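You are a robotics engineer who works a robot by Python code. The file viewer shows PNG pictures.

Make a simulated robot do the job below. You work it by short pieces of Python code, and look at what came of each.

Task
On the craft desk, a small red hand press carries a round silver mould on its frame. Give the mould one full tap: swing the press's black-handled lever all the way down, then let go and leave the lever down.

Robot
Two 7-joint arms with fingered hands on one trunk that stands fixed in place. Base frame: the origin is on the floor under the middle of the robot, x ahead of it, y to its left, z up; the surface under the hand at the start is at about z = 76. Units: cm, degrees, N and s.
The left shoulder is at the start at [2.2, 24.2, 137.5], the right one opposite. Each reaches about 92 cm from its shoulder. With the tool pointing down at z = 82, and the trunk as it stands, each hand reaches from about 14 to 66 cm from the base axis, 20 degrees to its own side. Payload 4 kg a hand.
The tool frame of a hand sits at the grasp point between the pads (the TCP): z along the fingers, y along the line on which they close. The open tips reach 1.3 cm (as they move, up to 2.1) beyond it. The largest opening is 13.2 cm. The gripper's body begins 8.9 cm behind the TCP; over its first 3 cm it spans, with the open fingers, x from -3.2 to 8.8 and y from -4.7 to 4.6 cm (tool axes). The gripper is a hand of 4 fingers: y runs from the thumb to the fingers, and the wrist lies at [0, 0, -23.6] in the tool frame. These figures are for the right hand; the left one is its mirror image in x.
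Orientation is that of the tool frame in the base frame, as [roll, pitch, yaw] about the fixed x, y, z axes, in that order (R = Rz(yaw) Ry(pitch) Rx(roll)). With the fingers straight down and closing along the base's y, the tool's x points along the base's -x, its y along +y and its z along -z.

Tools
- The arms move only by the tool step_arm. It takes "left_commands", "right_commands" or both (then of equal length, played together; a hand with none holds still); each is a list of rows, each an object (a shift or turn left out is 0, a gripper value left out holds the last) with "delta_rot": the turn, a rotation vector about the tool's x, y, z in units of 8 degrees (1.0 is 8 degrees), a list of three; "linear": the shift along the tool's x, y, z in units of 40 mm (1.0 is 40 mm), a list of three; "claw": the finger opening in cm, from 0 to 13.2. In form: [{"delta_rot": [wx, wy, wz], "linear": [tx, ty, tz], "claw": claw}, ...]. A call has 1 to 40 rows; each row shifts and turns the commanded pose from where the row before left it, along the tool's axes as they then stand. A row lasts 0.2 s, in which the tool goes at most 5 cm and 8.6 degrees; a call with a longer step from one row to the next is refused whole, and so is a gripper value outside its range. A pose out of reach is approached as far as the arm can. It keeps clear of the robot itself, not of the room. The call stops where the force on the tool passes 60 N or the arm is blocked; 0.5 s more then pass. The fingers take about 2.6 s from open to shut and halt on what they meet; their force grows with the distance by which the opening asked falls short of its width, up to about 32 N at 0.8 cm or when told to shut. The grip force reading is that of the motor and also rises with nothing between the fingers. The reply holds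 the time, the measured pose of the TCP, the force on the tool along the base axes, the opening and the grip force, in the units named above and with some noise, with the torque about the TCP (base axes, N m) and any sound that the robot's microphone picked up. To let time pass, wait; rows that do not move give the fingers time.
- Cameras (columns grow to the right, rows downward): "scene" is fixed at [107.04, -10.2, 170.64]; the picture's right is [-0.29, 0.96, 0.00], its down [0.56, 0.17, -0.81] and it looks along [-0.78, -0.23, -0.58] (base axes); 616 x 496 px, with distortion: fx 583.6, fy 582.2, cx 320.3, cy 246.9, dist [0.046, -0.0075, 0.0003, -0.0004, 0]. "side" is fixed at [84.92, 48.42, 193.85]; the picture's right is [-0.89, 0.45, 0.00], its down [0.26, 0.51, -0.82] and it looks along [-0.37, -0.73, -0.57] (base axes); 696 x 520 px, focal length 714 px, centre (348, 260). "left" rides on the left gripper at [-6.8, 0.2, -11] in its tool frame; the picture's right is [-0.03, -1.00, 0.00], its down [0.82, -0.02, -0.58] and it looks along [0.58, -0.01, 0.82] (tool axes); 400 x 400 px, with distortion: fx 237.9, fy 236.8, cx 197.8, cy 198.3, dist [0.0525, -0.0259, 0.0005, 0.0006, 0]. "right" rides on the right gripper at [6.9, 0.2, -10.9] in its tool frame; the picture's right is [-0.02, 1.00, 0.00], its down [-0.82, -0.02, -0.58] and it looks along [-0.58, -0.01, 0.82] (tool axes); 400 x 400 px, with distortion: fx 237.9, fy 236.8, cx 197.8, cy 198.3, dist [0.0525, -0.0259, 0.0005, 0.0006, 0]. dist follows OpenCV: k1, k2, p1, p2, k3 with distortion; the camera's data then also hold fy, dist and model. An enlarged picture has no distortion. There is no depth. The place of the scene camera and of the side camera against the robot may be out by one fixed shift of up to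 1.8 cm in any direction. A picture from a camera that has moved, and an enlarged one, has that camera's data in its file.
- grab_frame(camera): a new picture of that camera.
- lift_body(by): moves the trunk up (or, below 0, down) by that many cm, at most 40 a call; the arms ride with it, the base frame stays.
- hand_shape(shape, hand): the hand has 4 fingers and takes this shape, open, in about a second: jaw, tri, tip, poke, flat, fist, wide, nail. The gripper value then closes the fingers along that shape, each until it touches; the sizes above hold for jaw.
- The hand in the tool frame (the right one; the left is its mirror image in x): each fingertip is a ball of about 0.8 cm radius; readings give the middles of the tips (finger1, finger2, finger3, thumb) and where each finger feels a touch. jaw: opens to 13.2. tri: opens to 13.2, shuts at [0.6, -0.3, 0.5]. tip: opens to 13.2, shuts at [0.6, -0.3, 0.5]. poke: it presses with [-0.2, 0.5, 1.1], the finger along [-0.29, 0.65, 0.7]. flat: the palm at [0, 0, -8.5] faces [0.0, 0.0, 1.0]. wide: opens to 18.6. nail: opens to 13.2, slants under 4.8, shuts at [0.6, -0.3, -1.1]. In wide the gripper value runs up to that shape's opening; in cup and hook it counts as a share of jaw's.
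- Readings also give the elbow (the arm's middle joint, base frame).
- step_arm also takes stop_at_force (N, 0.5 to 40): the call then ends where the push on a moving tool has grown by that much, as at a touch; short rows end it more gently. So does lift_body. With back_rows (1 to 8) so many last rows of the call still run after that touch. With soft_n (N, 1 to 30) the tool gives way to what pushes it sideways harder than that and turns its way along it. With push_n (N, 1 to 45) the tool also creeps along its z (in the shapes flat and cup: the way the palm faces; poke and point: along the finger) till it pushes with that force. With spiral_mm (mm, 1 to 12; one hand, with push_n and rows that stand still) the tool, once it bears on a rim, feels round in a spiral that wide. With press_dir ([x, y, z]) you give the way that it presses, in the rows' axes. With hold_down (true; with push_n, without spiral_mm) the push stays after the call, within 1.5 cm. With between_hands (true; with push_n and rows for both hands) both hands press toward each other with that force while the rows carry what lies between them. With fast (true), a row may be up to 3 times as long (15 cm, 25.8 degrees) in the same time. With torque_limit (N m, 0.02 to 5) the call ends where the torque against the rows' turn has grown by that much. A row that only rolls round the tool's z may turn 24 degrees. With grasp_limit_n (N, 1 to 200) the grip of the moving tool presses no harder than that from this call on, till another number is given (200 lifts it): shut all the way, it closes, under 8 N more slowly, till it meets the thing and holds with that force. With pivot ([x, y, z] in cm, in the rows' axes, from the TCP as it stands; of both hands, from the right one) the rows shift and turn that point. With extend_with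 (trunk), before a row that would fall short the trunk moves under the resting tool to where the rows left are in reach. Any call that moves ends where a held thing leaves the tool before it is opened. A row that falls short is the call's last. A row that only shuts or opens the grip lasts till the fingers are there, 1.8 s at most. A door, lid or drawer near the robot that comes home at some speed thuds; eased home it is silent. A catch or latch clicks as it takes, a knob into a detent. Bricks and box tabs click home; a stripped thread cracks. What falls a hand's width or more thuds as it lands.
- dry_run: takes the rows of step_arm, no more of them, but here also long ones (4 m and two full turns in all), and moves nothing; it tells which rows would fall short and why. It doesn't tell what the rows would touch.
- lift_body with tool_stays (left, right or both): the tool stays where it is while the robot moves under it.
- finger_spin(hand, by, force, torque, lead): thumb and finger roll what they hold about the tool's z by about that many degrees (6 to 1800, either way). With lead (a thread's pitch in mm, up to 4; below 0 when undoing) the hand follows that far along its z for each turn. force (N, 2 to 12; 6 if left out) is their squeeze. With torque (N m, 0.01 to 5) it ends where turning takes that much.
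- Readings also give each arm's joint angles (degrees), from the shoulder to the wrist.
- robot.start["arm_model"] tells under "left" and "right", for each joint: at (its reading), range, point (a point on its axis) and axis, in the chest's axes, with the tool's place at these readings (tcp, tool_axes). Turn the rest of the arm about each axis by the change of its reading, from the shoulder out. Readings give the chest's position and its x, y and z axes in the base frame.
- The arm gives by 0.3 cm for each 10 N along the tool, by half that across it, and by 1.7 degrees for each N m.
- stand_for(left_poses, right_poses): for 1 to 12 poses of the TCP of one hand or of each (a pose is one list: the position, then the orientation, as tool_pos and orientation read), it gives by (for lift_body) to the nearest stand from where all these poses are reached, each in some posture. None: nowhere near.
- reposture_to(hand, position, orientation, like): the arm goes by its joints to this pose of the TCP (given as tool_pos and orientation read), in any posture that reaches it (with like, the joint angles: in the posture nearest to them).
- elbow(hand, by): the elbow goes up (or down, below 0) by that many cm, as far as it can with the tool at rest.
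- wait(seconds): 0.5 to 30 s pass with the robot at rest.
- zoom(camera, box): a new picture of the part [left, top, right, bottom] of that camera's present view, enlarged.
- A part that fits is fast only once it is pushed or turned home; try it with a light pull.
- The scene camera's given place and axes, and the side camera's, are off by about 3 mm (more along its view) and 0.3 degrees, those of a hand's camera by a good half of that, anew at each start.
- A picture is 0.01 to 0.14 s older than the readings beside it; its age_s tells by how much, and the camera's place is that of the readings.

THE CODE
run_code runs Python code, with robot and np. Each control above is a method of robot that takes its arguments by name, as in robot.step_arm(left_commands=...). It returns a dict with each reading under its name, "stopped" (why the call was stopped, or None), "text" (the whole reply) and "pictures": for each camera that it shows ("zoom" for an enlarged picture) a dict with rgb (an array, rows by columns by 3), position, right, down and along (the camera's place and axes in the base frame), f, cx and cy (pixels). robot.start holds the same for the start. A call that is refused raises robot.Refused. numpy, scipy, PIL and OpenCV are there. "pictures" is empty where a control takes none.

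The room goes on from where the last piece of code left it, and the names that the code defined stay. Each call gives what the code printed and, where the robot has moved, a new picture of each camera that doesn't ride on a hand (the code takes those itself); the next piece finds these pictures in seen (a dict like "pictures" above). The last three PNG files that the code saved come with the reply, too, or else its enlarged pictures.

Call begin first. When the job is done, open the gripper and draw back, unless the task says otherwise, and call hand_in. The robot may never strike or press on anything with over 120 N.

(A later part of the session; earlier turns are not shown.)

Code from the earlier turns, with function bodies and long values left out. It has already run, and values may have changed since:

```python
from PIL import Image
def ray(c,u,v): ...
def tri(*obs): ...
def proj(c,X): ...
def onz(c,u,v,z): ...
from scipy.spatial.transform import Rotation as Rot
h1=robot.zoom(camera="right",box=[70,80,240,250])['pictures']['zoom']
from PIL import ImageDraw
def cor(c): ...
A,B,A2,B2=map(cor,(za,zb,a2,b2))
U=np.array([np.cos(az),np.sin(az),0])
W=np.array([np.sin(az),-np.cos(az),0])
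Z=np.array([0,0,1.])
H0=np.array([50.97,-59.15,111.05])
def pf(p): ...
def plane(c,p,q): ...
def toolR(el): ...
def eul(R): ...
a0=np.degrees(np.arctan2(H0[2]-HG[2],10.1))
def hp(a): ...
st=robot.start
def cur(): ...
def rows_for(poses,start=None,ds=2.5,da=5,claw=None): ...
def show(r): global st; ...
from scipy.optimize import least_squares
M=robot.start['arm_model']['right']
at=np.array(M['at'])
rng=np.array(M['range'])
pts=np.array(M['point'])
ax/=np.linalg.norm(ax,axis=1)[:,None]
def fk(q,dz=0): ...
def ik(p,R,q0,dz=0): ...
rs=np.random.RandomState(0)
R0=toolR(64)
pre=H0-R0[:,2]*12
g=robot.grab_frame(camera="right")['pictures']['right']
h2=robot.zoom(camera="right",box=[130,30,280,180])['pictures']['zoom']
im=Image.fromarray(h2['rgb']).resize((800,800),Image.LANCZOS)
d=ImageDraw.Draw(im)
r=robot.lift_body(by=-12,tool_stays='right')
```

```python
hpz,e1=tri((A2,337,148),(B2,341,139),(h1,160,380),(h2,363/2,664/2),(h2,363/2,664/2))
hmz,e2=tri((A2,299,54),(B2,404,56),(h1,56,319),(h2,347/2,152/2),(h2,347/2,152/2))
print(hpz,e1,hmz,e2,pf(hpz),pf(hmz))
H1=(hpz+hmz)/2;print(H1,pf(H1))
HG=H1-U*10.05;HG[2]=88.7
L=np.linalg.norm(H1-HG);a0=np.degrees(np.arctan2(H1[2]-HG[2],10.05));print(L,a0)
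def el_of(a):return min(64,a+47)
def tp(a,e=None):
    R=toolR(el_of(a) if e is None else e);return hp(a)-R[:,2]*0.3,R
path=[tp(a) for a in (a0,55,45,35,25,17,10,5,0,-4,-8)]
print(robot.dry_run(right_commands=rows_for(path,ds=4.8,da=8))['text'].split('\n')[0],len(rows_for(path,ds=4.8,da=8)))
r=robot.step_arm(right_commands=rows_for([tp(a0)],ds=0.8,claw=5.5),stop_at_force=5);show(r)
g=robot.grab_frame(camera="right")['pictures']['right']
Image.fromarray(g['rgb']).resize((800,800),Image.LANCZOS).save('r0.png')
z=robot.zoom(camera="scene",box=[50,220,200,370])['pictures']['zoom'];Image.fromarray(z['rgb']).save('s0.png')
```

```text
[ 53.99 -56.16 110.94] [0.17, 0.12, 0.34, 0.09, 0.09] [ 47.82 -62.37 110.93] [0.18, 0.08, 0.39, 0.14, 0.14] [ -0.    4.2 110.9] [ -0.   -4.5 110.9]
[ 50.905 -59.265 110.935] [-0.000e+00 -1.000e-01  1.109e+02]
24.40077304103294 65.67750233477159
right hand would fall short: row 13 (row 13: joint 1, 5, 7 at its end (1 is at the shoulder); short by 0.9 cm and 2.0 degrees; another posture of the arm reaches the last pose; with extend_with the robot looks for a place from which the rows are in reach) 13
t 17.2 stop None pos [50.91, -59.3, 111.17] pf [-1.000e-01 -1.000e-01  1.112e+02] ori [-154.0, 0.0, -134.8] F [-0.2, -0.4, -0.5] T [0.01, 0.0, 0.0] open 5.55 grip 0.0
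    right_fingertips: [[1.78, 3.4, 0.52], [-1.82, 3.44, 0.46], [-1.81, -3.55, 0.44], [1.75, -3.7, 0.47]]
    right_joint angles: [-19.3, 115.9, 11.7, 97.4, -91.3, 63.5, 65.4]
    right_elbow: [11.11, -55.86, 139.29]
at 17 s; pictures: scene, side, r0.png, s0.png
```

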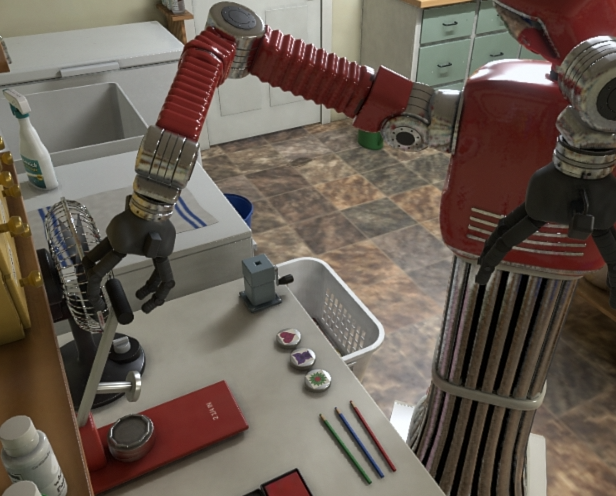

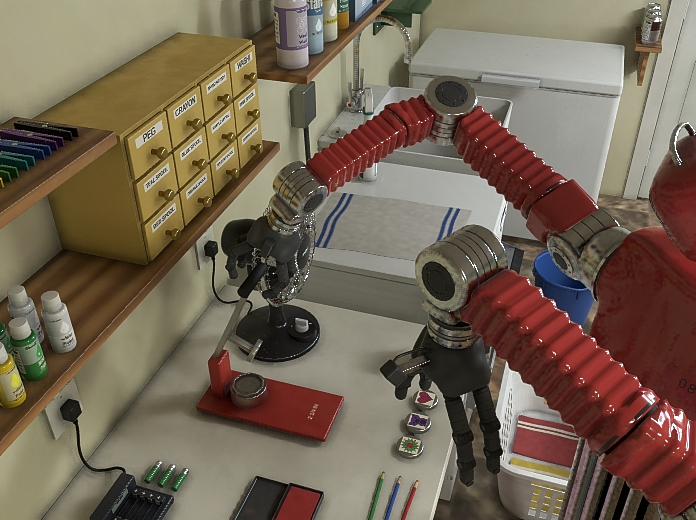

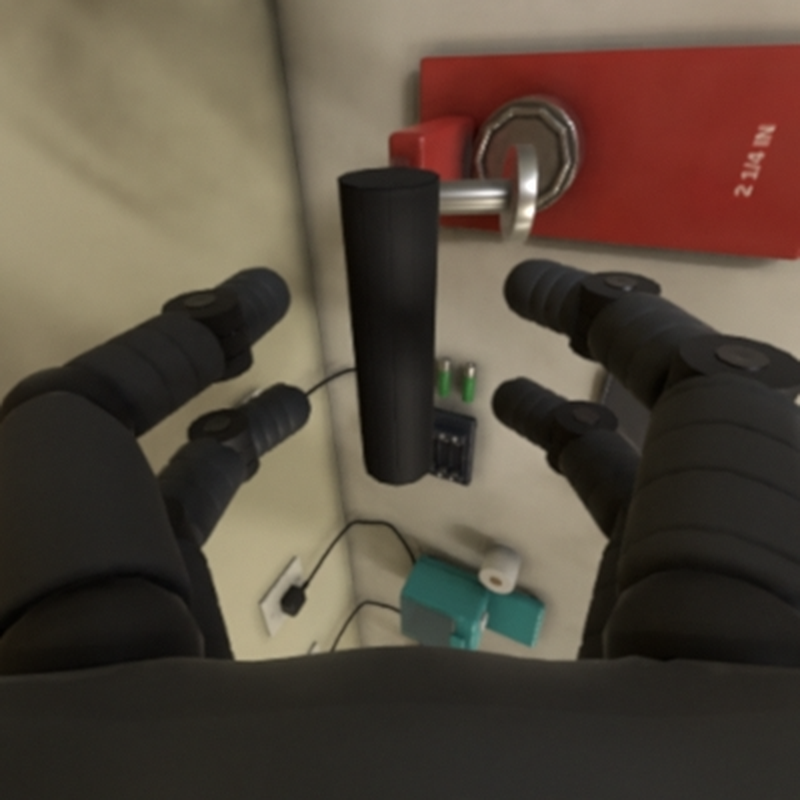

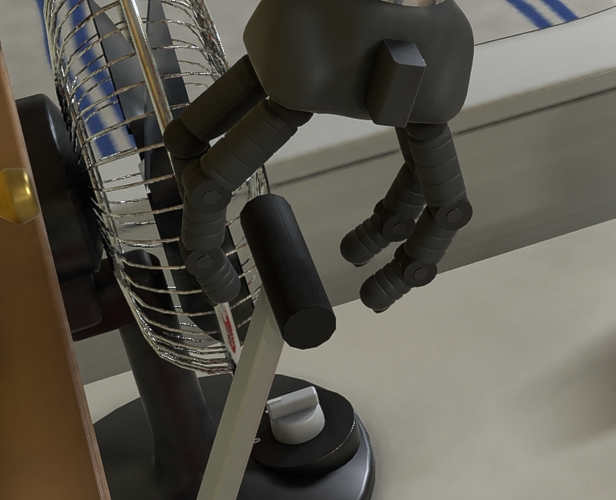

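```python
r=robot.step_arm(right_commands=[{'claw':3.2},{'claw':3.2}]);show(r)
r=robot.step_arm(right_commands=[{'claw':1.2}]+[{}]*4,grasp_limit_n=14);show(r)
cmd=tp(a0)
def swing(a_from,a_to,step=1.5,**kw):
    global cmd
    n=int(np.ceil(abs(a_to-a_from)/step))
    ps=[tp(a) for a in np.linspace(a_from,a_to,n+1)[1:]]
    r=robot.step_arm(right_commands=rows_for(ps,start=cmd)+[{}]*3,**kw);show(r);cmd=ps[-1] if not r['stopped'] else cur()
    F=np.array(r['right_wrist_force']);p,R=cur();d=p+R[:,2]*.3-HG;a=np.arctan2(d[2],d@U)
    rad=U*np.cos(a)+Z*np.sin(a);tan=-U*np.sin(a)+Z*np.cos(a)
    print('   angle %.1f radius %.2f  Ftan(up) %.1f Frad %.1f Fw %.1f'%(np.degrees(a),np.hypot(d[2],d@U),F@tan,F@rad,F@W))
    return r
r=swing(a0,a0-5,stop_at_force=15)
if not r['stopped']: r=swing(a0-5,a0-12,stop_at_force=15)
g=robot.grab_frame(camera="right")['pictures']['right']
Image.fromarray(g['rgb']).resize((800,800),Image.LANCZOS).save('r0.png')
z=robot.zoom(camera="scene",box=[50,250,260,480])['pictures']['zoom'];Image.fromarray(z['rgb']).save('s0.png')
```

```text
t 18.5 stop None pos [50.9, -59.27, 111.19] pf [-0.000e+00 -1.000e-01  1.112e+02] ori [-153.9, 0.0, -134.7] F [0.0, 0.8, 0.1] T [0.0, -0.03, 0.01] open 3.14 grip 0.0
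    right_fingertips: [[1.86, 2.42, 0.46], [-1.87, 2.36, 0.43], [-1.74, -2.36, 0.53], [1.81, -2.38, 0.49]]
    right_joint angles: [-19.3, 115.9, 11.7, 97.4, -91.3, 63.5, 65.4]
    right_elbow: [11.11, -55.86, 139.29]
t 20.3 stop None pos [50.92, -59.28, 111.16] pf [-1.000e-01 -1.000e-01  1.112e+02] ori [-153.9, 0.0, -134.7] F [-0.1, -1.3, -0.1] T [0.01, -0.03, 0.0] open 2.04 grip 13.7
    right_fingertips: [[1.84, 1.64, 0.51], [-1.76, 1.71, 0.55], [-1.8, -1.74, 0.47], [1.78, -1.75, 0.44]]
    right_touch: [[1.83, 1.16, 0.6], [-1.79, 1.15, 0.62], [-1.84, -1.3, 0.55], [1.81, -1.17, 0.59]]
    right_joint angles: [-19.3, 115.9, 11.7, 97.4, -91.3, 63.5, 65.5]
    right_elbow: [11.11, -55.86, 139.29]
t 21.9 stop None pos [49.7, -57.76, 110.14] pf [1.900e+00 1.000e-01 1.101e+02] ori [-153.8, 0.0, -134.7] F [1.2, 0.8, 1.1] T [-0.04, -0.04, -0.02] open 2.05 grip 13.5
    right_fingertips: [[1.84, 1.64, 0.51], [-1.76, 1.71, 0.55], [-1.8, -1.74, 0.47], [1.78, -1.75, 0.44]]
    right_touch: [[1.81, 1.19, 0.56], [-1.72, 1.08, 0.62], [-1.8, -1.21, 0.65], [1.81, -1.19, 0.6]]
    right_joint angles: [-16.3, 114.4, 9.3, 102.3, -94.2, 64.1, 69.2]
    right_elbow: [10.5, -56.15, 138.89]
   angle 60.8 radius 24.25  Ftan(up) 0.8 Frad 0.8 Fw 1.4
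t 23.9 stop None pos [47.74, -56.02, 108.79] pf [  4.5  -0.  108.8] ori [-153.9, 0.0, -134.7] F [0.5, 1.9, 2.1] T [-0.04, -0.03, 0.0] open 2.01 grip 14.2
    right_fingertips: [[1.82, 1.61, 0.49], [-1.83, 1.62, 0.39], [-1.87, -1.61, 0.42], [1.83, -1.61, 0.38]]
    right_touch: [[1.79, 1.05, 0.6], [-1.85, 1.17, 0.6], [-1.83, -1.24, 0.68], [1.8, -1.13, 0.62]]
    right_joint angles: [-13.1, 111.8, 6.9, 108.3, -98.2, 65.8, 73.8]
    right_elbow: [9.35, -56.93, 137.39]
   angle 53.9 radius 24.53  Ftan(up) 0.4 Frad 2.3 Fw 1.7
at 24 s; pictures: scene, side, r0.png, s0.png
```

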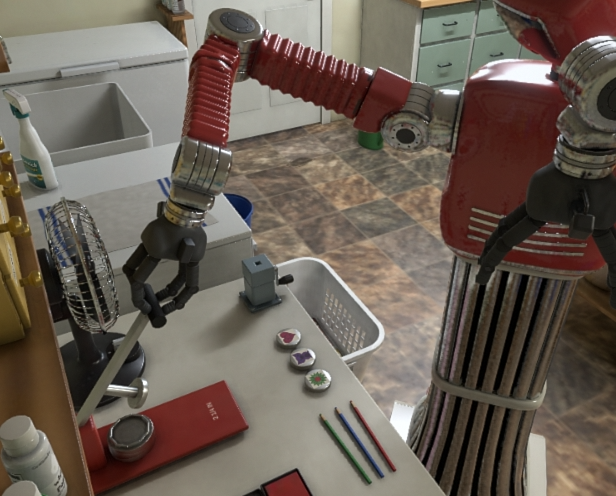

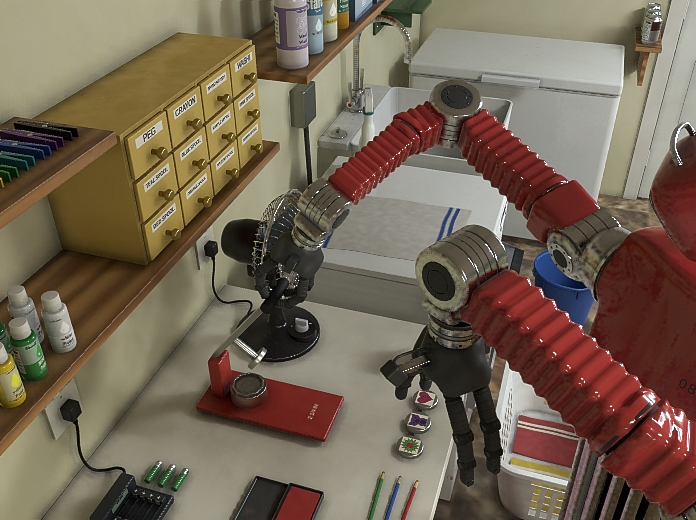

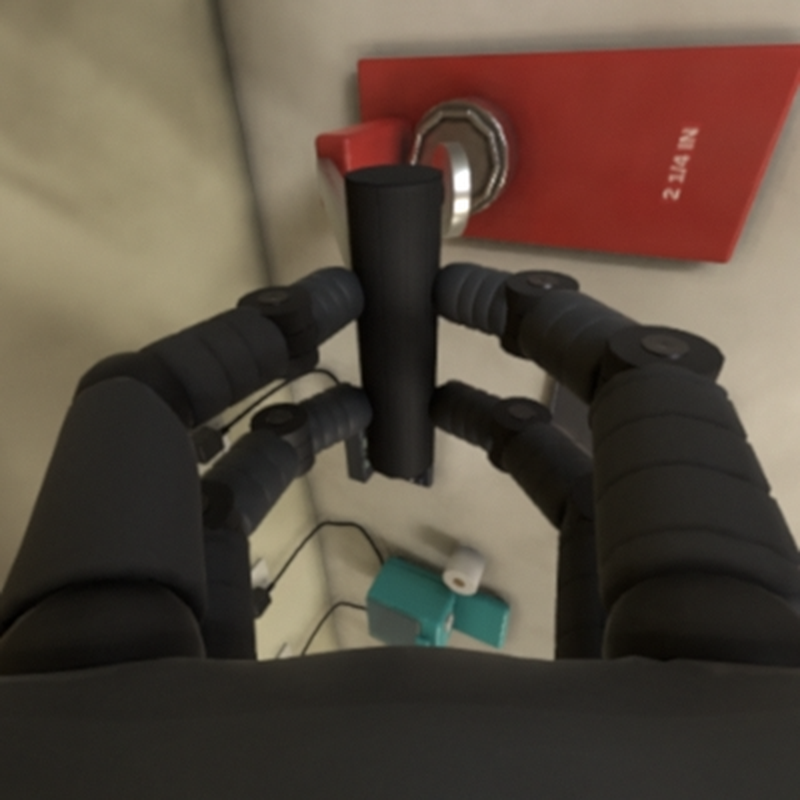

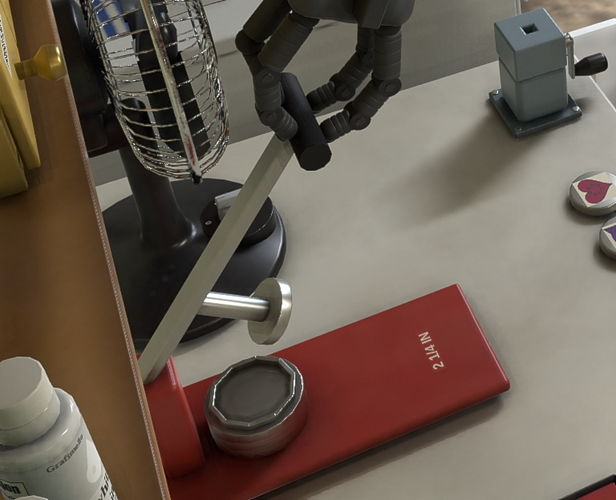

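```python
a=a0-12
for a_to in (46,38,30):
    r=swing(a,a_to,stop_at_force=12);a=a_to
    if r['stopped'] or np.linalg.norm(r['right_wrist_force'])>8:break
def look():
    g=robot.grab_frame(camera="right")['pictures']['right']
    Image.fromarray(g['rgb']).resize((800,800),Image.LANCZOS).save('r0.png')
    z=robot.zoom(camera="scene",box=[60,300,280,496])['pictures']['zoom'];Image.fromarray(z['rgb']).save('s0.png')
    y=robot.zoom(camera="side",box=[190,290,370,450])['pictures']['zoom'];Image.fromarray(y['rgb']).save('s1.png')
    return g,cor(z),cor(y)
g,sz,sy=look()
```

```text
t 26.1 stop None pos [45.98, -54.22, 106.81] pf [  7.   -0.  106.8] ori [-153.9, 0.1, -134.6] F [-3.1, 2.1, 5.9] T [0.05, -0.02, -0.06] open 1.95 grip 5.1
    right_fingertips: [[1.82, 1.61, 0.49], [-1.86, 1.65, 0.53], [-1.87, -1.61, 0.42], [1.83, -1.61, 0.38]]
    right_touch: [[1.83, 1.17, 0.7], [-1.76, 1.11, 0.76], [-1.77, -1.01, 0.65], [1.86, -1.01, 0.74]]
    right_joint angles: [-10.7, 109.9, 3.7, 113.9, -102.3, 66.3, 78.8]
    right_elbow: [8.73, -57.63, 136.66]
   angle 46.4 radius 24.62  Ftan(up) 1.4 Frad 6.8 Fw -0.7
t 28.3 stop None pos [44.19, -52.62, 103.97] pf [ 9.40e+00 -1.00e-01  1.04e+02] ori [-154.0, 0.2, -134.8] F [-1.9, 5.0, 3.3] T [0.03, -0.03, -0.04] open 2.05 grip 5.1
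    right_fingertips: [[1.74, 1.56, 0.45], [-1.84, 1.58, 0.43], [-1.79, -1.49, 0.41], [1.77, -1.52, 0.43]]
    right_touch: [[1.82, 1.02, 0.64], [-1.75, 0.92, 0.84], [-1.87, -0.98, 0.67], [1.74, -1.04, 0.69]]
    right_joint angles: [-9.5, 107.6, 0.2, 119.0, -107.3, 66.3, 83.9]
    right_elbow: [7.86, -57.93, 135.36]
   angle 37.8 radius 24.50  Ftan(up) -0.4 Frad 5.9 Fw 2.2
t 30.4 stop None pos [42.84, -51.32, 101.11] pf [ 11.3  -0.2 101.1] ori [-154.1, 0.1, -134.8] F [-1.6, 4.6, 1.5] T [0.07, -0.05, 0.0] open 1.93 grip 5.1
    right_fingertips: [[1.74, 1.56, 0.45], [-1.8, 1.53, 0.39], [-1.78, -1.29, 0.42], [1.82, -1.39, 0.22]]
    right_touch: [[1.74, 1.01, 0.8], [-1.84, 0.94, 0.83], [-1.83, -0.75, 0.88], [1.82, -0.93, 0.86]]
    right_joint angles: [-11.2, 105.8, -1.4, 122.5, -112.5, 66.0, 88.8]
    right_elbow: [7.86, -58.44, 133.88]
   angle 29.8 radius 24.46  Ftan(up) -0.9 Frad 4.5 Fw 2.1
at 30 s; pictures: scene, side, r0.png, s0.png, s1.png
```

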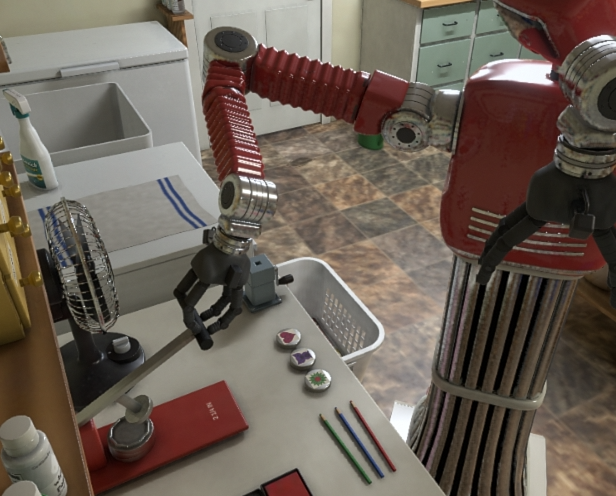

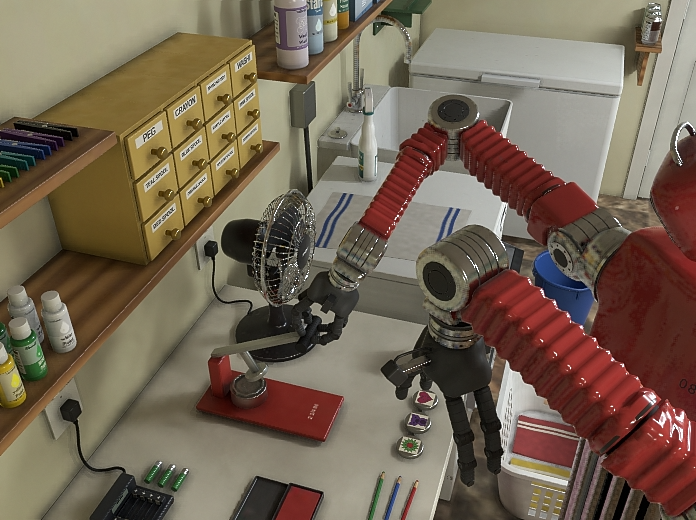

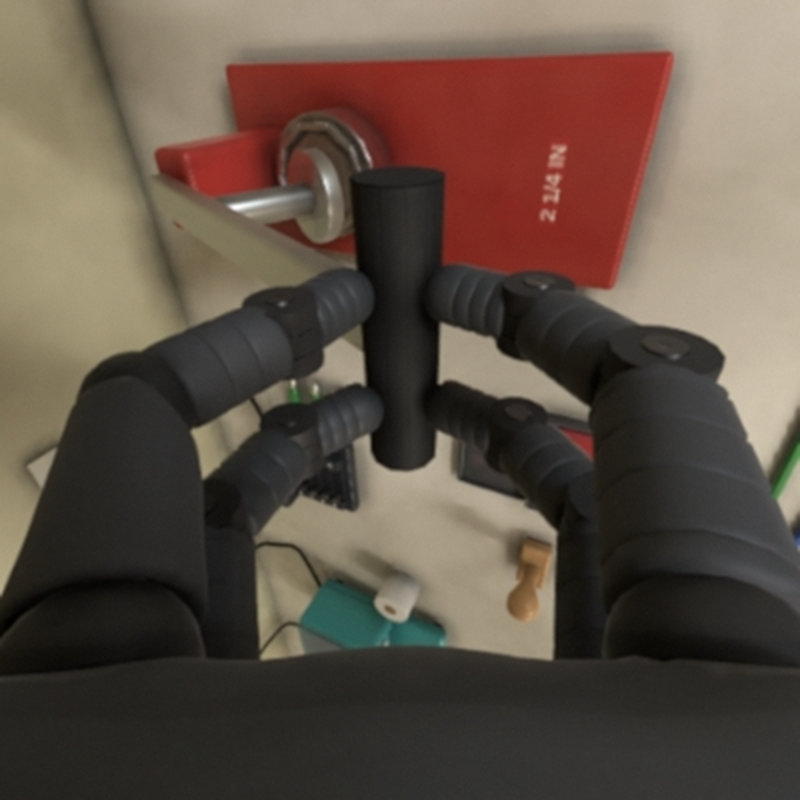

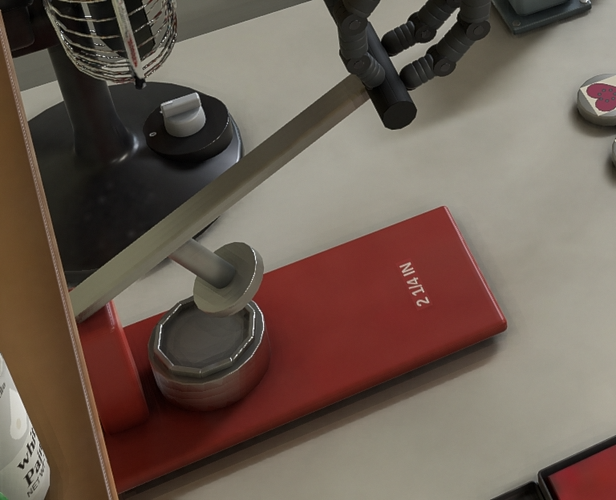

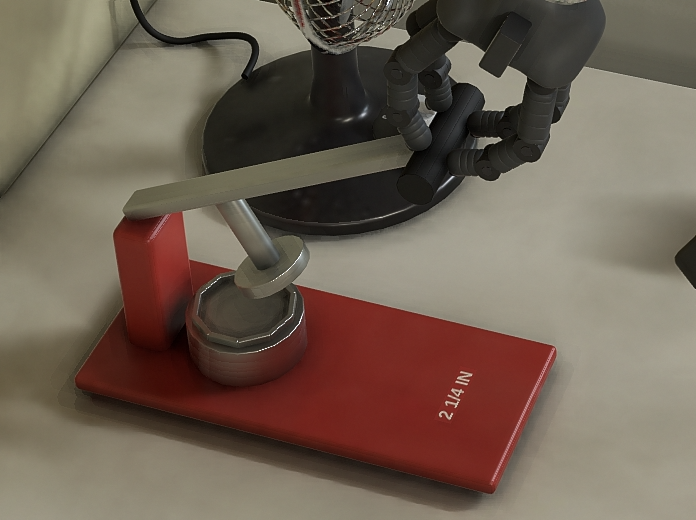

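```python
for n,pa,pb in [('corner1',(444,207),(556,347)),('corner2',(506,324),(492,488)),('h+',(400,116),(415,188)),('die',(228,277),(272,264)),('mould',(205,333),(246,304))]:
    x,e=tri((sz,*pa),(sy,*pb));print(n,x,e,pf(x))
print('before',pf([34.81,-52.87,77.89]),pf([43.52,-44.05,77.77]))
import cv2
def und(c,u,v):
    K=np.array([[c['f'],0,c['cx']],[0,c['fy'],c['cy']],[0,0,1]]);x=cv2.undistortPoints(np.array([[[u,v]]],float),K,np.array(c['dist']))[0,0]
    return c['cx']+c['f']*x[0],c['cy']+c['f']*x[1]
def onw(c,u,v,w):
    if 'dist' in c:u,v=und(c,u,v)
    p,d=ray(c,u,v);t=(w-(p-H0)@W)/(d@W);return p+t*d
p,R=cur()
for n,c,u,v,w in [('h+ hand',g,403/2,457/2,4.25),('h+ side',sy,415,188,4.25),('h+ scene',sz,400,116,4.25),('bar end side',sy,128,213,0.6),('bar end hand',g,155/2,180/2,-1)]:
    x=onw(c,u,v,w);print(n,(x-H0)@U,x[2],(R.T@(x-p)).round(2))
print(pf(HG))
```

```text
corner1 [ 34.71 -52.98  77.81] [0.08, 0.08] [15.9 -7.1 77.8]
corner2 [ 43.63 -44.    77.69] [0.18, 0.18] [15.9  5.6 77.7]
h+ [ 46.11 -48.54 100.23] [0.04, 0.04] [ 10.9   4.1 100.2]
die [ 51.64 -60.34  86.59] [0.2, 0.2] [-1.3 -0.4 86.6]
mould [ 53.17 -62.21  81.9 ] [0.12, 0.12] [-3.7 -0.6 81.9]
before [15.9 -6.9 77.9] [15.9  5.5 77.8]
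h+ hand 10.96020105542224 100.02870627977596 [-4.4   0.19  1.12]
h+ side 10.959524450265118 100.29392805575183 [-4.4   0.07  0.88]
h+ scene 10.884496576207685 100.41235833123285 [-4.4  -0.05  0.81]
bar end side -11.023625796088627 88.8816416225134 [ -0.77 -14.73  20.75]
bar end hand -11.351105008381436 88.54041077314034 [  0.83 -14.88  21.19]
[-10.1  -0.1  88.7]
at 30 s; pictures: none, as the robot has not moved
```

```python
HG=H0-U*10.75-W*0.15;HG[2]=88.85
hn=H0+U*10.93-W*0.15;hn[2]=100.15
L=np.linalg.norm(hn-HG);a=np.degrees(np.arctan2(hn[2]-HG[2],(hn-HG)@U));print(L,a)
OFF=np.array([0,0.07,0.85])
def el_of(a):return min(64,a+50)
def tp(a,e=None):
    R=toolR(el_of(a) if e is None else e);return hp(a)-R@OFF,R
print(pf(tp(a)[0]),pf(cmd[0]))
print(robot.dry_run(right_commands=rows_for([tp(x) for x in (20,14,8,3,0,-4,-7)],start=cmd,ds=4.8,da=8))['text'].split('\n')[0])
for a_to in (22,16,10):
    r=swing(a,a_to,stop_at_force=10);a=a_to
    if r['stopped'] or np.linalg.norm(r['right_wrist_force'])>9:break
g,sz,sy=look()
```

```text
24.448157394781315 27.52932377740065
[ 11.2  -0.2 100.9] [ 1.120e+01 -1.000e-01  1.012e+02]
every row is in reach
t 32.2 stop None pos [42.03, -50.52, 98.87] pf [12.4 -0.2 98.9] ori [-154.2, 0.0, -134.8] F [-4.1, 3.6, 1.6] T [0.06, 0.06, 0.0] open 1.79 grip 4.9
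    right_fingertips: [[1.74, 1.56, 0.45], [-1.8, 1.53, 0.39], [-1.71, -1.14, 0.4], [1.83, -1.29, 0.29]]
    right_touch: [[1.87, 1.14, 0.93], [-1.78, 1.1, 0.87], [-1.89, -0.77, 0.83], -]
    right_joint angles: [-15.4, 104.5, -0.5, 124.0, -116.5, 65.5, 92.1]
    right_elbow: [8.74, -58.64, 132.8]
   angle 22.9 radius 25.02  Ftan(up) -0.6 Frad 5.6 Fw -0.3
t 34.0 stop stopped in row 5 (right hand): the held thing left the tool; the commanded pose is now the measured one pos [41.52, -49.78, 96.49] pf [13.3  0.  96.5] ori [-154.3, 0.0, -134.8] F [-2.0, 1.5, 0.5] T [0.04, -0.01, 0.0] open 1.76 grip 5.1
    right_fingertips: [[1.82, 1.46, 0.37], [-1.85, 1.39, 0.37], [-1.82, -0.96, 0.28], [1.83, -1.29, 0.29]]
    right_touch: [[1.95, 1.09, 1.13], [-1.76, 1.1, 1.26], [-1.96, -0.87, 1.17], -]
    right_joint angles: [-21.1, 103.7, 1.8, 124.9, -120.4, 64.6, 95.5]
    right_elbow: [8.77, -58.51, 131.89]
   angle 17.1 radius 25.04  Ftan(up) -0.3 Frad 2.5 Fw -0.3
at 34 s; pictures: scene, side, r0.png, s0.png, s1.png
```

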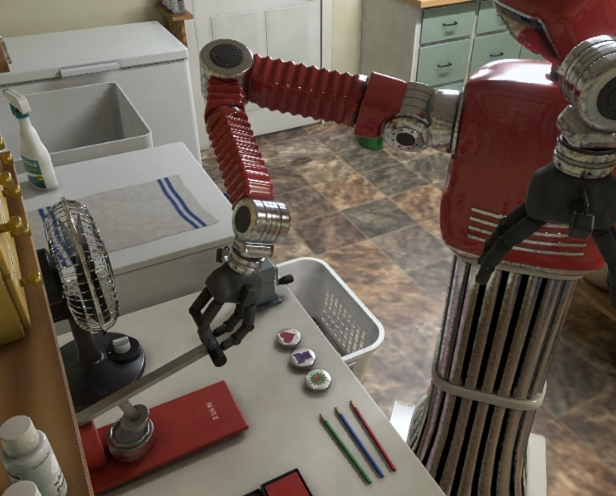

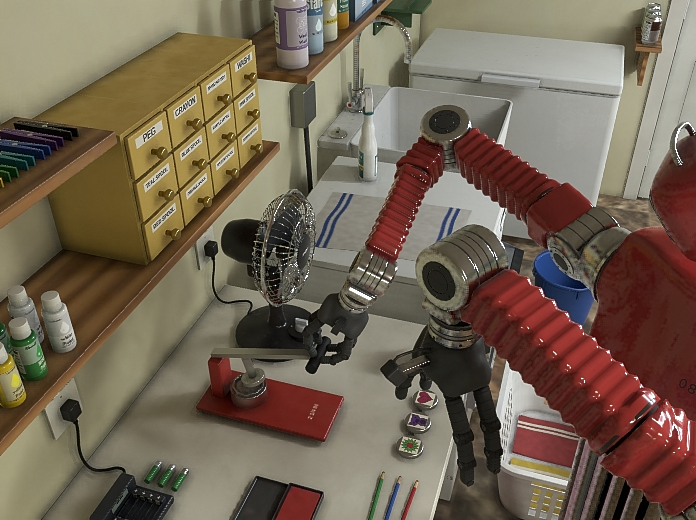

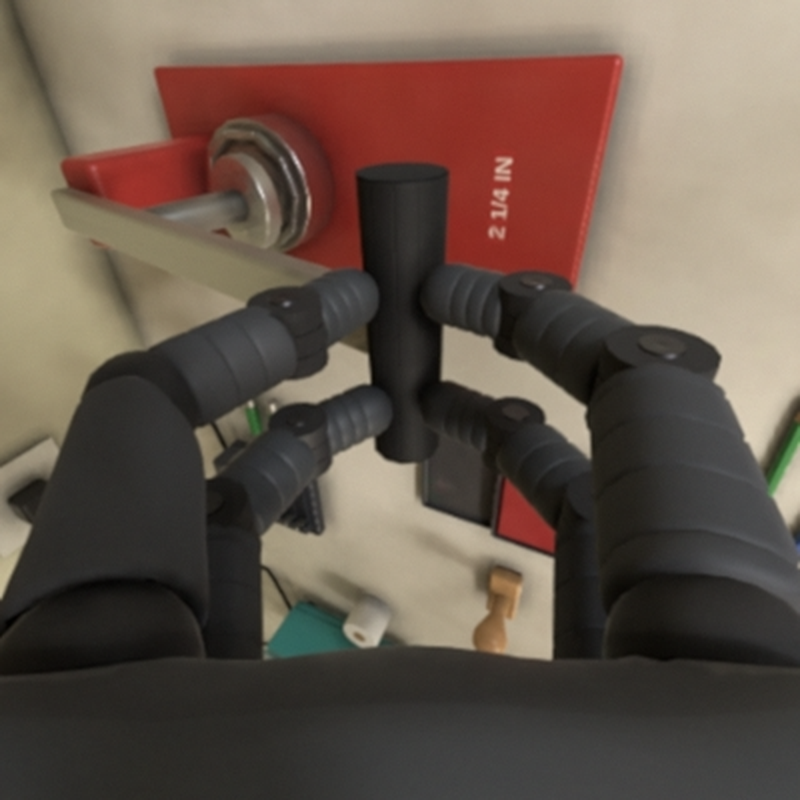

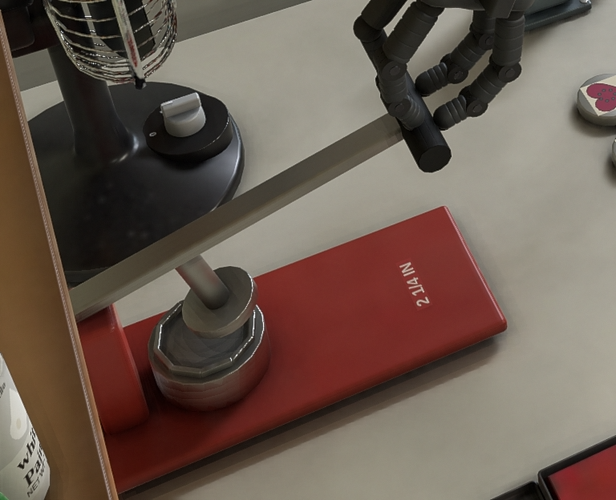

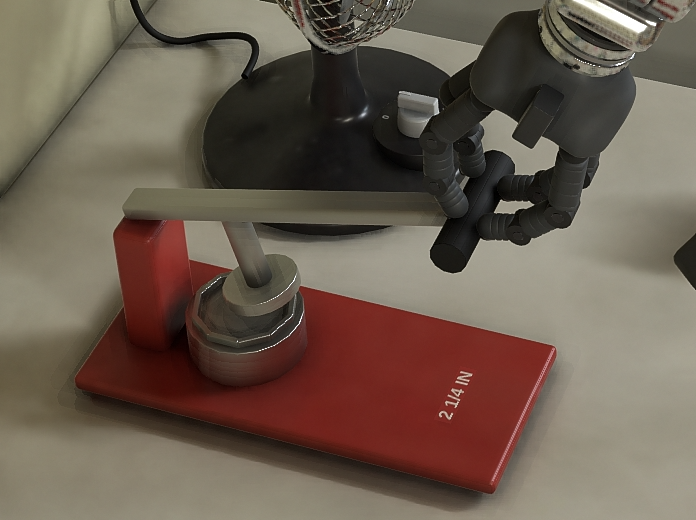

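```python
p,R=cur()
est=[]
for n,c,u,v,w in [('h+ hand',g,405/2,451/2,4.25),('h+ side',sy,447,258,4.25),('h+ scene',sz,434,158,4.25)]:
    x=onw(c,u,v,w);print(n,(x-H0)@U,x[2],(R.T@(x-p)).round(2));est.append(x)
hn=np.mean(est,0)-W*4.4;L=np.linalg.norm(hn-HG);a=np.degrees(np.arctan2(hn[2]-HG[2],(hn-HG)@U));print(pf(hn),L,a)
OFF=np.array([0,0,2.15])
def el_of(a):return 82
print(robot.dry_run(right_commands=rows_for([tp(x) for x in (a+1,8,3,0,-4,-8)],ds=4.8,da=8))['text'].split('\n')[0])
# back off a little along the fingers, then steepen and narrow the notch
back=(p-R[:,2]*1.3,R)
r=robot.step_arm(right_commands=rows_for([back],ds=0.4)+[{}]*3);show(r)
g,sz,sy=look()
```

```text
h+ hand 12.712493466067688 94.9883790324397 [-4.24  0.12  1.61]
h+ side 12.80893486499384 95.21920192349351 [-4.24  0.11  1.36]
h+ scene 12.671589300485707 95.6797639644379 [-4.24 -0.22  1.  ]
[12.7 -0.1 95.3] 24.349655807761042 15.350171257081211
every row is in reach
t 35.4 stop None pos [41.21, -49.77, 97.77] pf [13.5 -0.2 97.8] ori [-154.1, 0.1, -134.9] F [-0.6, 0.0, -0.6] T [0.0, -0.02, 0.0] open 1.09 grip 0.1
    right_fingertips: [[1.8, 1.4, 0.62], [-1.82, 1.42, 0.46], [-1.75, -1.43, 0.61], [1.9, -1.45, 0.54]]
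    right_joint angles: [-16.8, 103.4, -0.4, 126.1, -119.3, 66.3, 94.8]
    right_elbow: [8.4, -58.72, 132.13]
at 35 s; pictures: scene, side, r0.png, s0.png, s1.png
```

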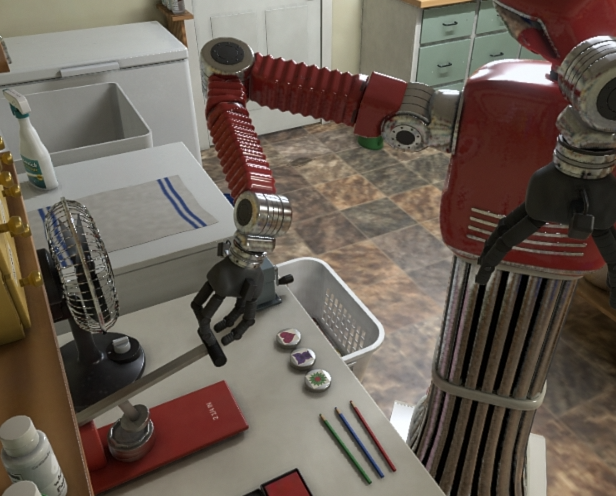

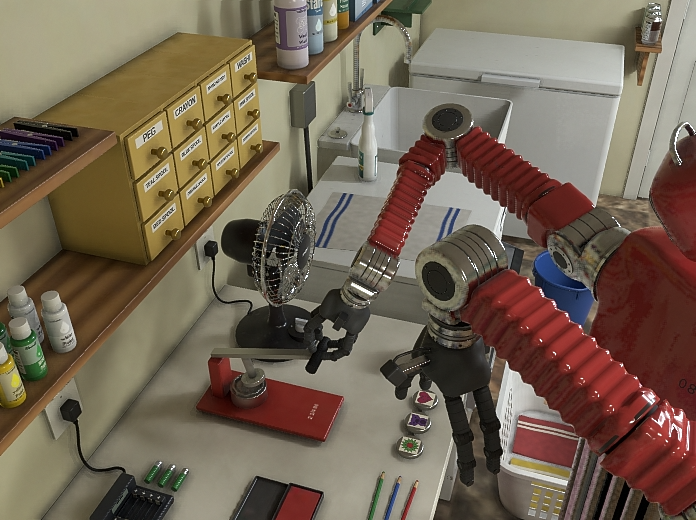

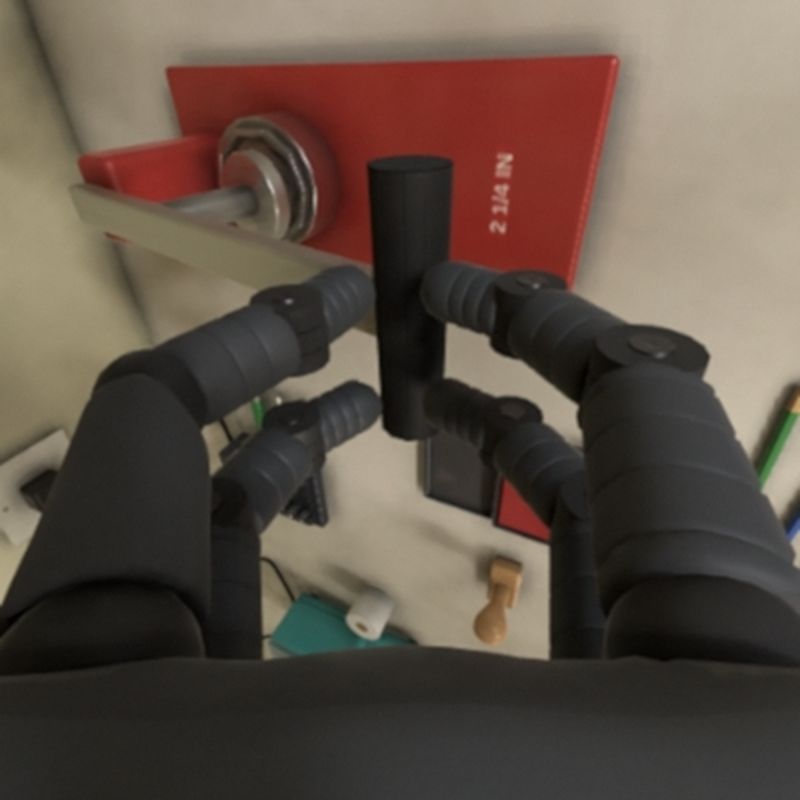

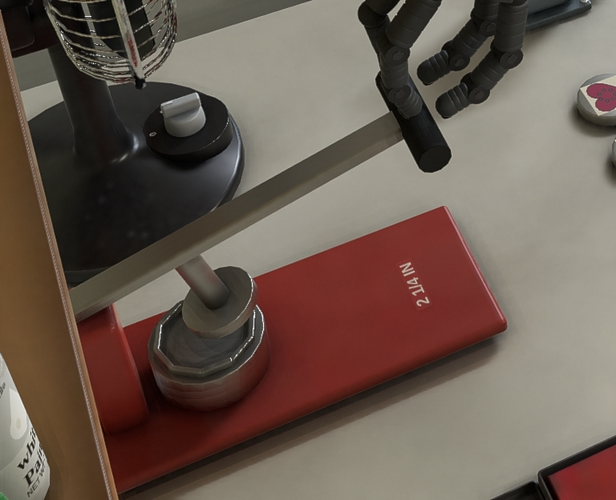

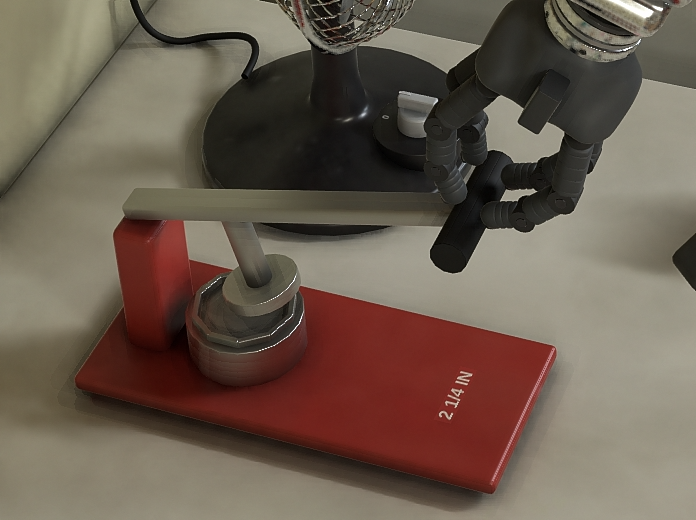

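```python
def el_of(a):return 86
cmd=tp(a+2.5)
r=robot.step_arm(right_commands=rows_for([cmd],ds=0.5,da=3,claw=0.7)+[{}]*2,grasp_limit_n=200,stop_at_force=8);show(r)
r=swing(a+2.5,8,step=1.0,stop_at_force=8)
if not r['stopped']:
    a=8;r=swing(8,-5,step=0.5,stop_at_force=8)
g,sz,sy=look()
```

```text
t 37.7 stop None pos [41.83, -50.2, 98.45] pf [12.8 -0.1 98.4] ori [-175.9, -0.3, -134.7] F [0.2, 0.4, 0.6] T [0.01, 0.01, 0.0] open 0.69 grip 0.0
    right_fingertips: [[1.81, 1.08, 0.49], [-1.85, 1.1, 0.43], [-1.76, -1.2, 0.49], [1.75, -1.17, 0.45]]
    right_joint angles: [-27.7, 109.0, 11.6, 107.3, -83.2, 65.9, 68.3]
    right_elbow: [11.41, -57.45, 134.09]
t 40.4 stop None pos [41.31, -49.73, 94.37] pf [13.5 -0.1 94.4] ori [-175.9, -0.3, -134.7] F [-0.1, -0.7, 0.4] T [0.0, 0.01, 0.01] open 0.69 grip 0.1
    right_fingertips: [[1.81, 1.08, 0.49], [-1.85, 1.1, 0.43], [-1.76, -1.2, 0.49], [1.75, -1.17, 0.45]]
    right_joint angles: [-33.9, 109.5, 11.5, 108.1, -86.2, 59.9, 71.0]
    right_elbow: [12.58, -57.71, 133.57]
   angle 12.2 radius 24.78  Ftan(up) 0.5 Frad -0.3 Fw -0.6
t 45.0 stop stopped in row 20 (right hand): the force on the tool changed by as much as was asked; the commanded pose now lies on the row's line, as far along as the tool got pos [41.25, -49.52, 90.88] pf [13.7  0.  90.9] ori [-175.7, -0.3, -134.8] F [1.8, -1.8, 2.7] T [0.01, -0.04, -0.01] open 0.73 grip 0.1
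    right_fingertips: [[1.81, 1.08, 0.49], [-1.85, 1.1, 0.43], [-1.87, -1.32, 0.65], [1.75, -1.17, 0.45]]
    right_touch: [-, -, [-1.97, -1.16, 1.31], [1.7, -0.76, 1.07]]
    right_joint angles: [-41.4, 111.4, 12.7, 107.0, -88.0, 53.7, 73.0]
    right_elbow: [14.4, -57.02, 132.93]
   angle 4.1 radius 24.47  Ftan(up) 2.9 Frad -2.3 Fw -0.0
at 45 s; pictures: scene, side, r0.png, s0.png, s1.png
```

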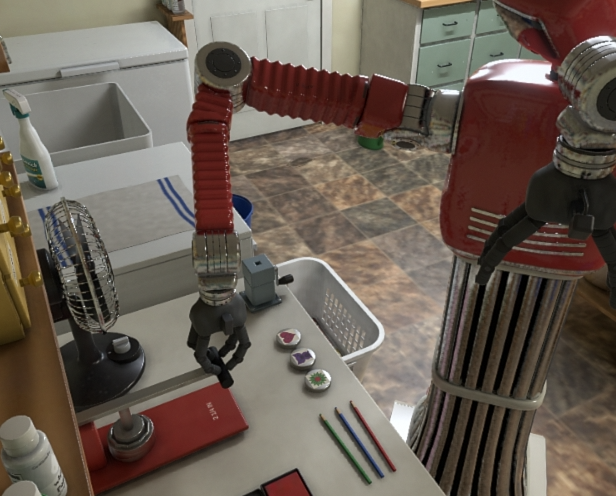

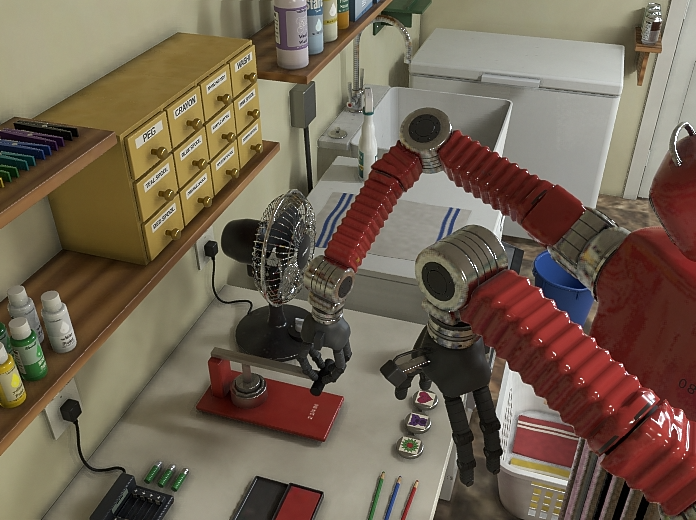

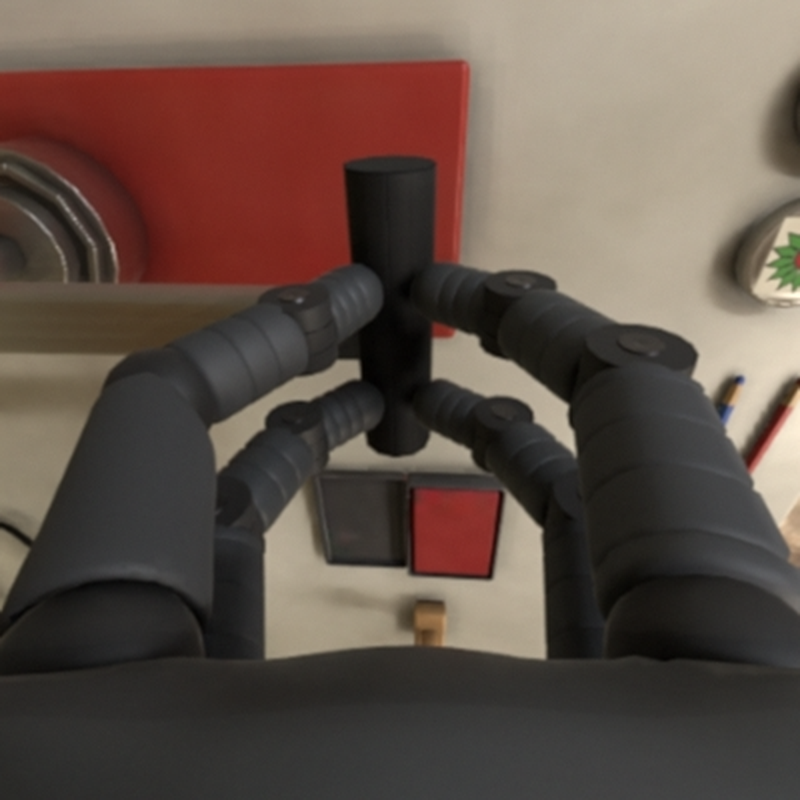

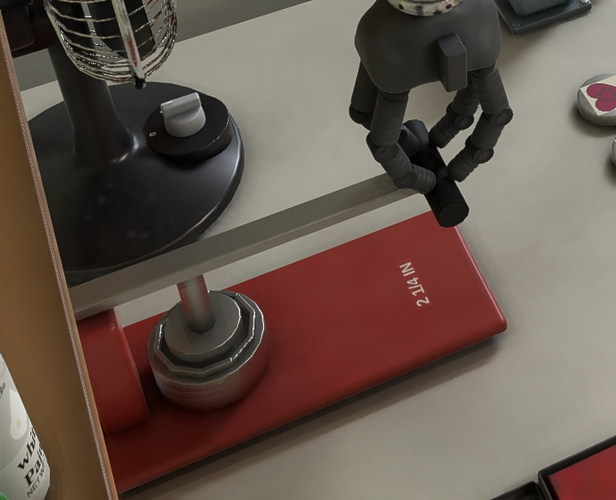

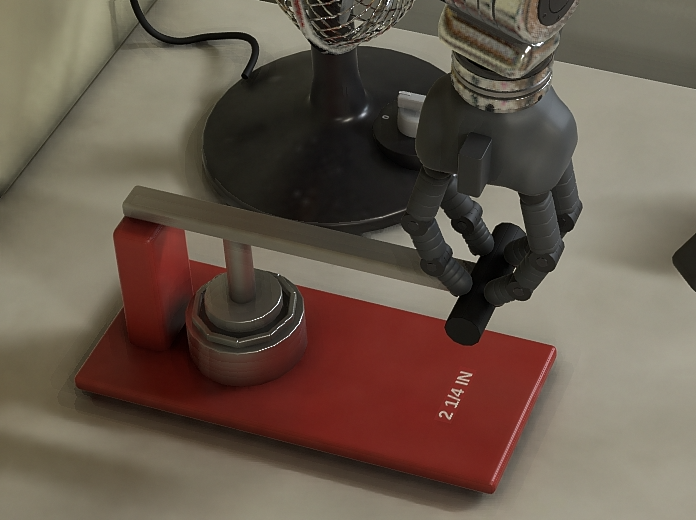

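```python
def hmeas():
    z=robot.zoom(camera="side",box=[290,365,340,410])['pictures']['zoom'];return z
z0=hmeas()
p,R=cur()
def mv(d,**kw):
    p,R=cur();r=robot.step_arm(right_commands=[{'linear':(R.T@np.array(d)/4).tolist()}]+[{}]*4,**kw);show(r);return r
r=mv(-U*0.2)
for i in range(8):
    r=mv(-Z*0.2)
    if r['stopped'] or r['right_wrist_force'][2]>24:break
z1=hmeas()
Image.fromarray(np.hstack([z0['rgb'],z1['rgb']])).save('cmp.png')
g=robot.grab_frame(camera="right")['pictures']['right']
Image.fromarray(g['rgb']).resize((800,800),Image.LANCZOS).save('r0.png')
y=robot.zoom(camera="side",box=[190,290,370,450])['pictures']['zoom'];Image.fromarray(y['rgb']).save('s1.png')
```

```text
t 46.4 stop None pos [41.42, -49.5, 90.85] pf [13.6  0.1 90.8] ori [-175.7, -0.2, -134.8] F [1.8, -0.9, 1.8] T [-0.04, -0.02, -0.07] open 0.67 grip 0.0
    right_fingertips: [[1.77, 1.17, 0.5], [-1.76, 1.16, 0.51], [-1.78, -1.22, 0.4], [1.86, -1.12, 0.56]]
    right_touch: [[1.84, 0.69, 1.13], [-1.85, 0.72, 1.0], [-1.94, -1.01, 1.33], [1.73, -0.75, 1.07]]
    right_joint angles: [-41.5, 111.4, 12.7, 106.8, -87.9, 53.6, 72.8]
    right_elbow: [14.4, -57.02, 132.93]
t 47.7 stop None pos [41.44, -49.51, 90.83] pf [13.6  0.1 90.8] ori [-175.7, -0.2, -134.8] F [1.9, -1.4, 6.5] T [0.01, -0.1, -0.08] open 0.74 grip 0.1
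    right_fingertips: [[1.77, 1.17, 0.5], [-1.76, 1.16, 0.51], [-1.78, -1.22, 0.4], [1.77, -1.15, 0.51]]
    right_touch: [[1.93, 0.78, 1.14], [-1.82, 0.79, 1.23], [-1.84, -1.1, 1.45], [1.84, -0.82, 1.1]]
    right_joint angles: [-41.6, 111.5, 12.8, 106.7, -87.9, 53.5, 72.9]
    right_elbow: [14.4, -57.02, 132.93]
t 48.8 stop None pos [41.32, -49.63, 90.75] pf [13.6 -0.  90.8] ori [-175.6, -0.1, -134.9] F [1.3, -2.6, 8.8] T [-0.05, -0.08, -0.09] open 0.72 grip 0.1
    right_fingertips: [[1.77, 1.17, 0.5], [-1.76, 1.16, 0.51], [-1.78, -1.22, 0.4], [1.85, -1.11, 0.48]]
    right_touch: [[1.9, 0.99, 1.28], [-1.77, 0.84, 1.22], [-1.91, -1.03, 1.32], [1.81, -0.65, 1.13]]
    right_joint angles: [-41.7, 111.4, 12.8, 106.7, -88.0, 53.3, 72.9]
    right_elbow: [14.52, -56.96, 133.16]
t 50.3 stop None pos [41.49, -49.4, 90.74] pf [13.6  0.3 90.7] ori [-175.5, -0.2, -134.9] F [0.3, -3.2, 12.6] T [-0.01, -0.1, -0.14] open 0.86 grip 0.0
    right_fingertips: [[1.79, 1.18, 0.53], [-1.76, 1.16, 0.51], [-1.84, -1.29, 0.49], [1.79, -1.23, 0.5]]
    right_touch: [[1.92, 0.9, 1.13], [-1.75, 0.86, 1.25], [-1.86, -1.13, 1.33], [1.8, -0.83, 1.0]]
    right_joint angles: [-42.0, 111.6, 12.9, 106.7, -88.1, 53.1, 73.1]
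    right_elbow: [14.49, -56.98, 133.15]
t 51.5 stop None pos [41.51, -49.42, 90.72] pf [13.6  0.3 90.7] ori [-175.3, -0.1, -134.8] F [1.6, -2.8, 17.7] T [-0.04, -0.12, -0.11] open 0.79 grip 0.0
    right_fingertips: [[1.78, 1.19, 0.45], [-1.76, 1.16, 0.51], [-1.79, -1.2, 0.48], [1.76, -0.99, 0.51]]
    right_touch: [[1.92, 1.01, 1.15], [-1.77, 0.92, 1.2], [-1.86, -0.94, 1.32], [1.81, -0.81, 0.98]]
    right_joint angles: [-41.9, 111.5, 12.8, 106.7, -88.4, 52.9, 73.2]
    right_elbow: [14.6, -56.74, 132.72]
t 52.6 stop None pos [41.5, -49.41, 90.73] pf [13.6  0.3 90.7] ori [-175.2, 0.0, -134.9] F [-1.0, -3.1, 21.4] T [0.0, -0.16, -0.15] open 0.7 grip 0.1
    right_fingertips: [[1.78, 1.19, 0.45], [-1.76, 1.16, 0.51], [-1.8, -1.3, 0.6], [1.82, -1.22, 0.55]]
    right_touch: [[1.92, 0.97, 1.21], [-1.89, 0.99, 1.37], [-1.91, -1.1, 1.44], [1.82, -0.75, 0.97]]
    right_joint angles: [-42.0, 111.6, 12.8, 106.7, -88.3, 52.9, 73.3]
    right_elbow: [14.6, -56.74, 132.72]
t 54.0 stop None pos [41.51, -49.4, 90.7] pf [13.6  0.3 90.7] ori [-175.3, -0.1, -135.1] F [-2.8, -4.5, 27.0] T [-0.03, -0.08, -0.19] open 0.69 grip 0.1
    right_fingertips: [[1.78, 1.19, 0.45], [-1.76, 1.16, 0.51], [-1.8, -1.3, 0.6], [1.85, -1.19, 0.53]]
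    right_touch: [[1.8, 0.97, 1.37], [-1.97, 0.98, 1.32], [-1.89, -1.13, 1.25], [1.89, -0.7, 1.07]]
    right_joint angles: [-42.4, 111.8, 13.0, 106.5, -88.1, 52.8, 73.3]
    right_elbow: [14.73, -56.83, 133.05]
at 54 s; pictures: scene, side, cmp.png, r0.png, s1.png
```

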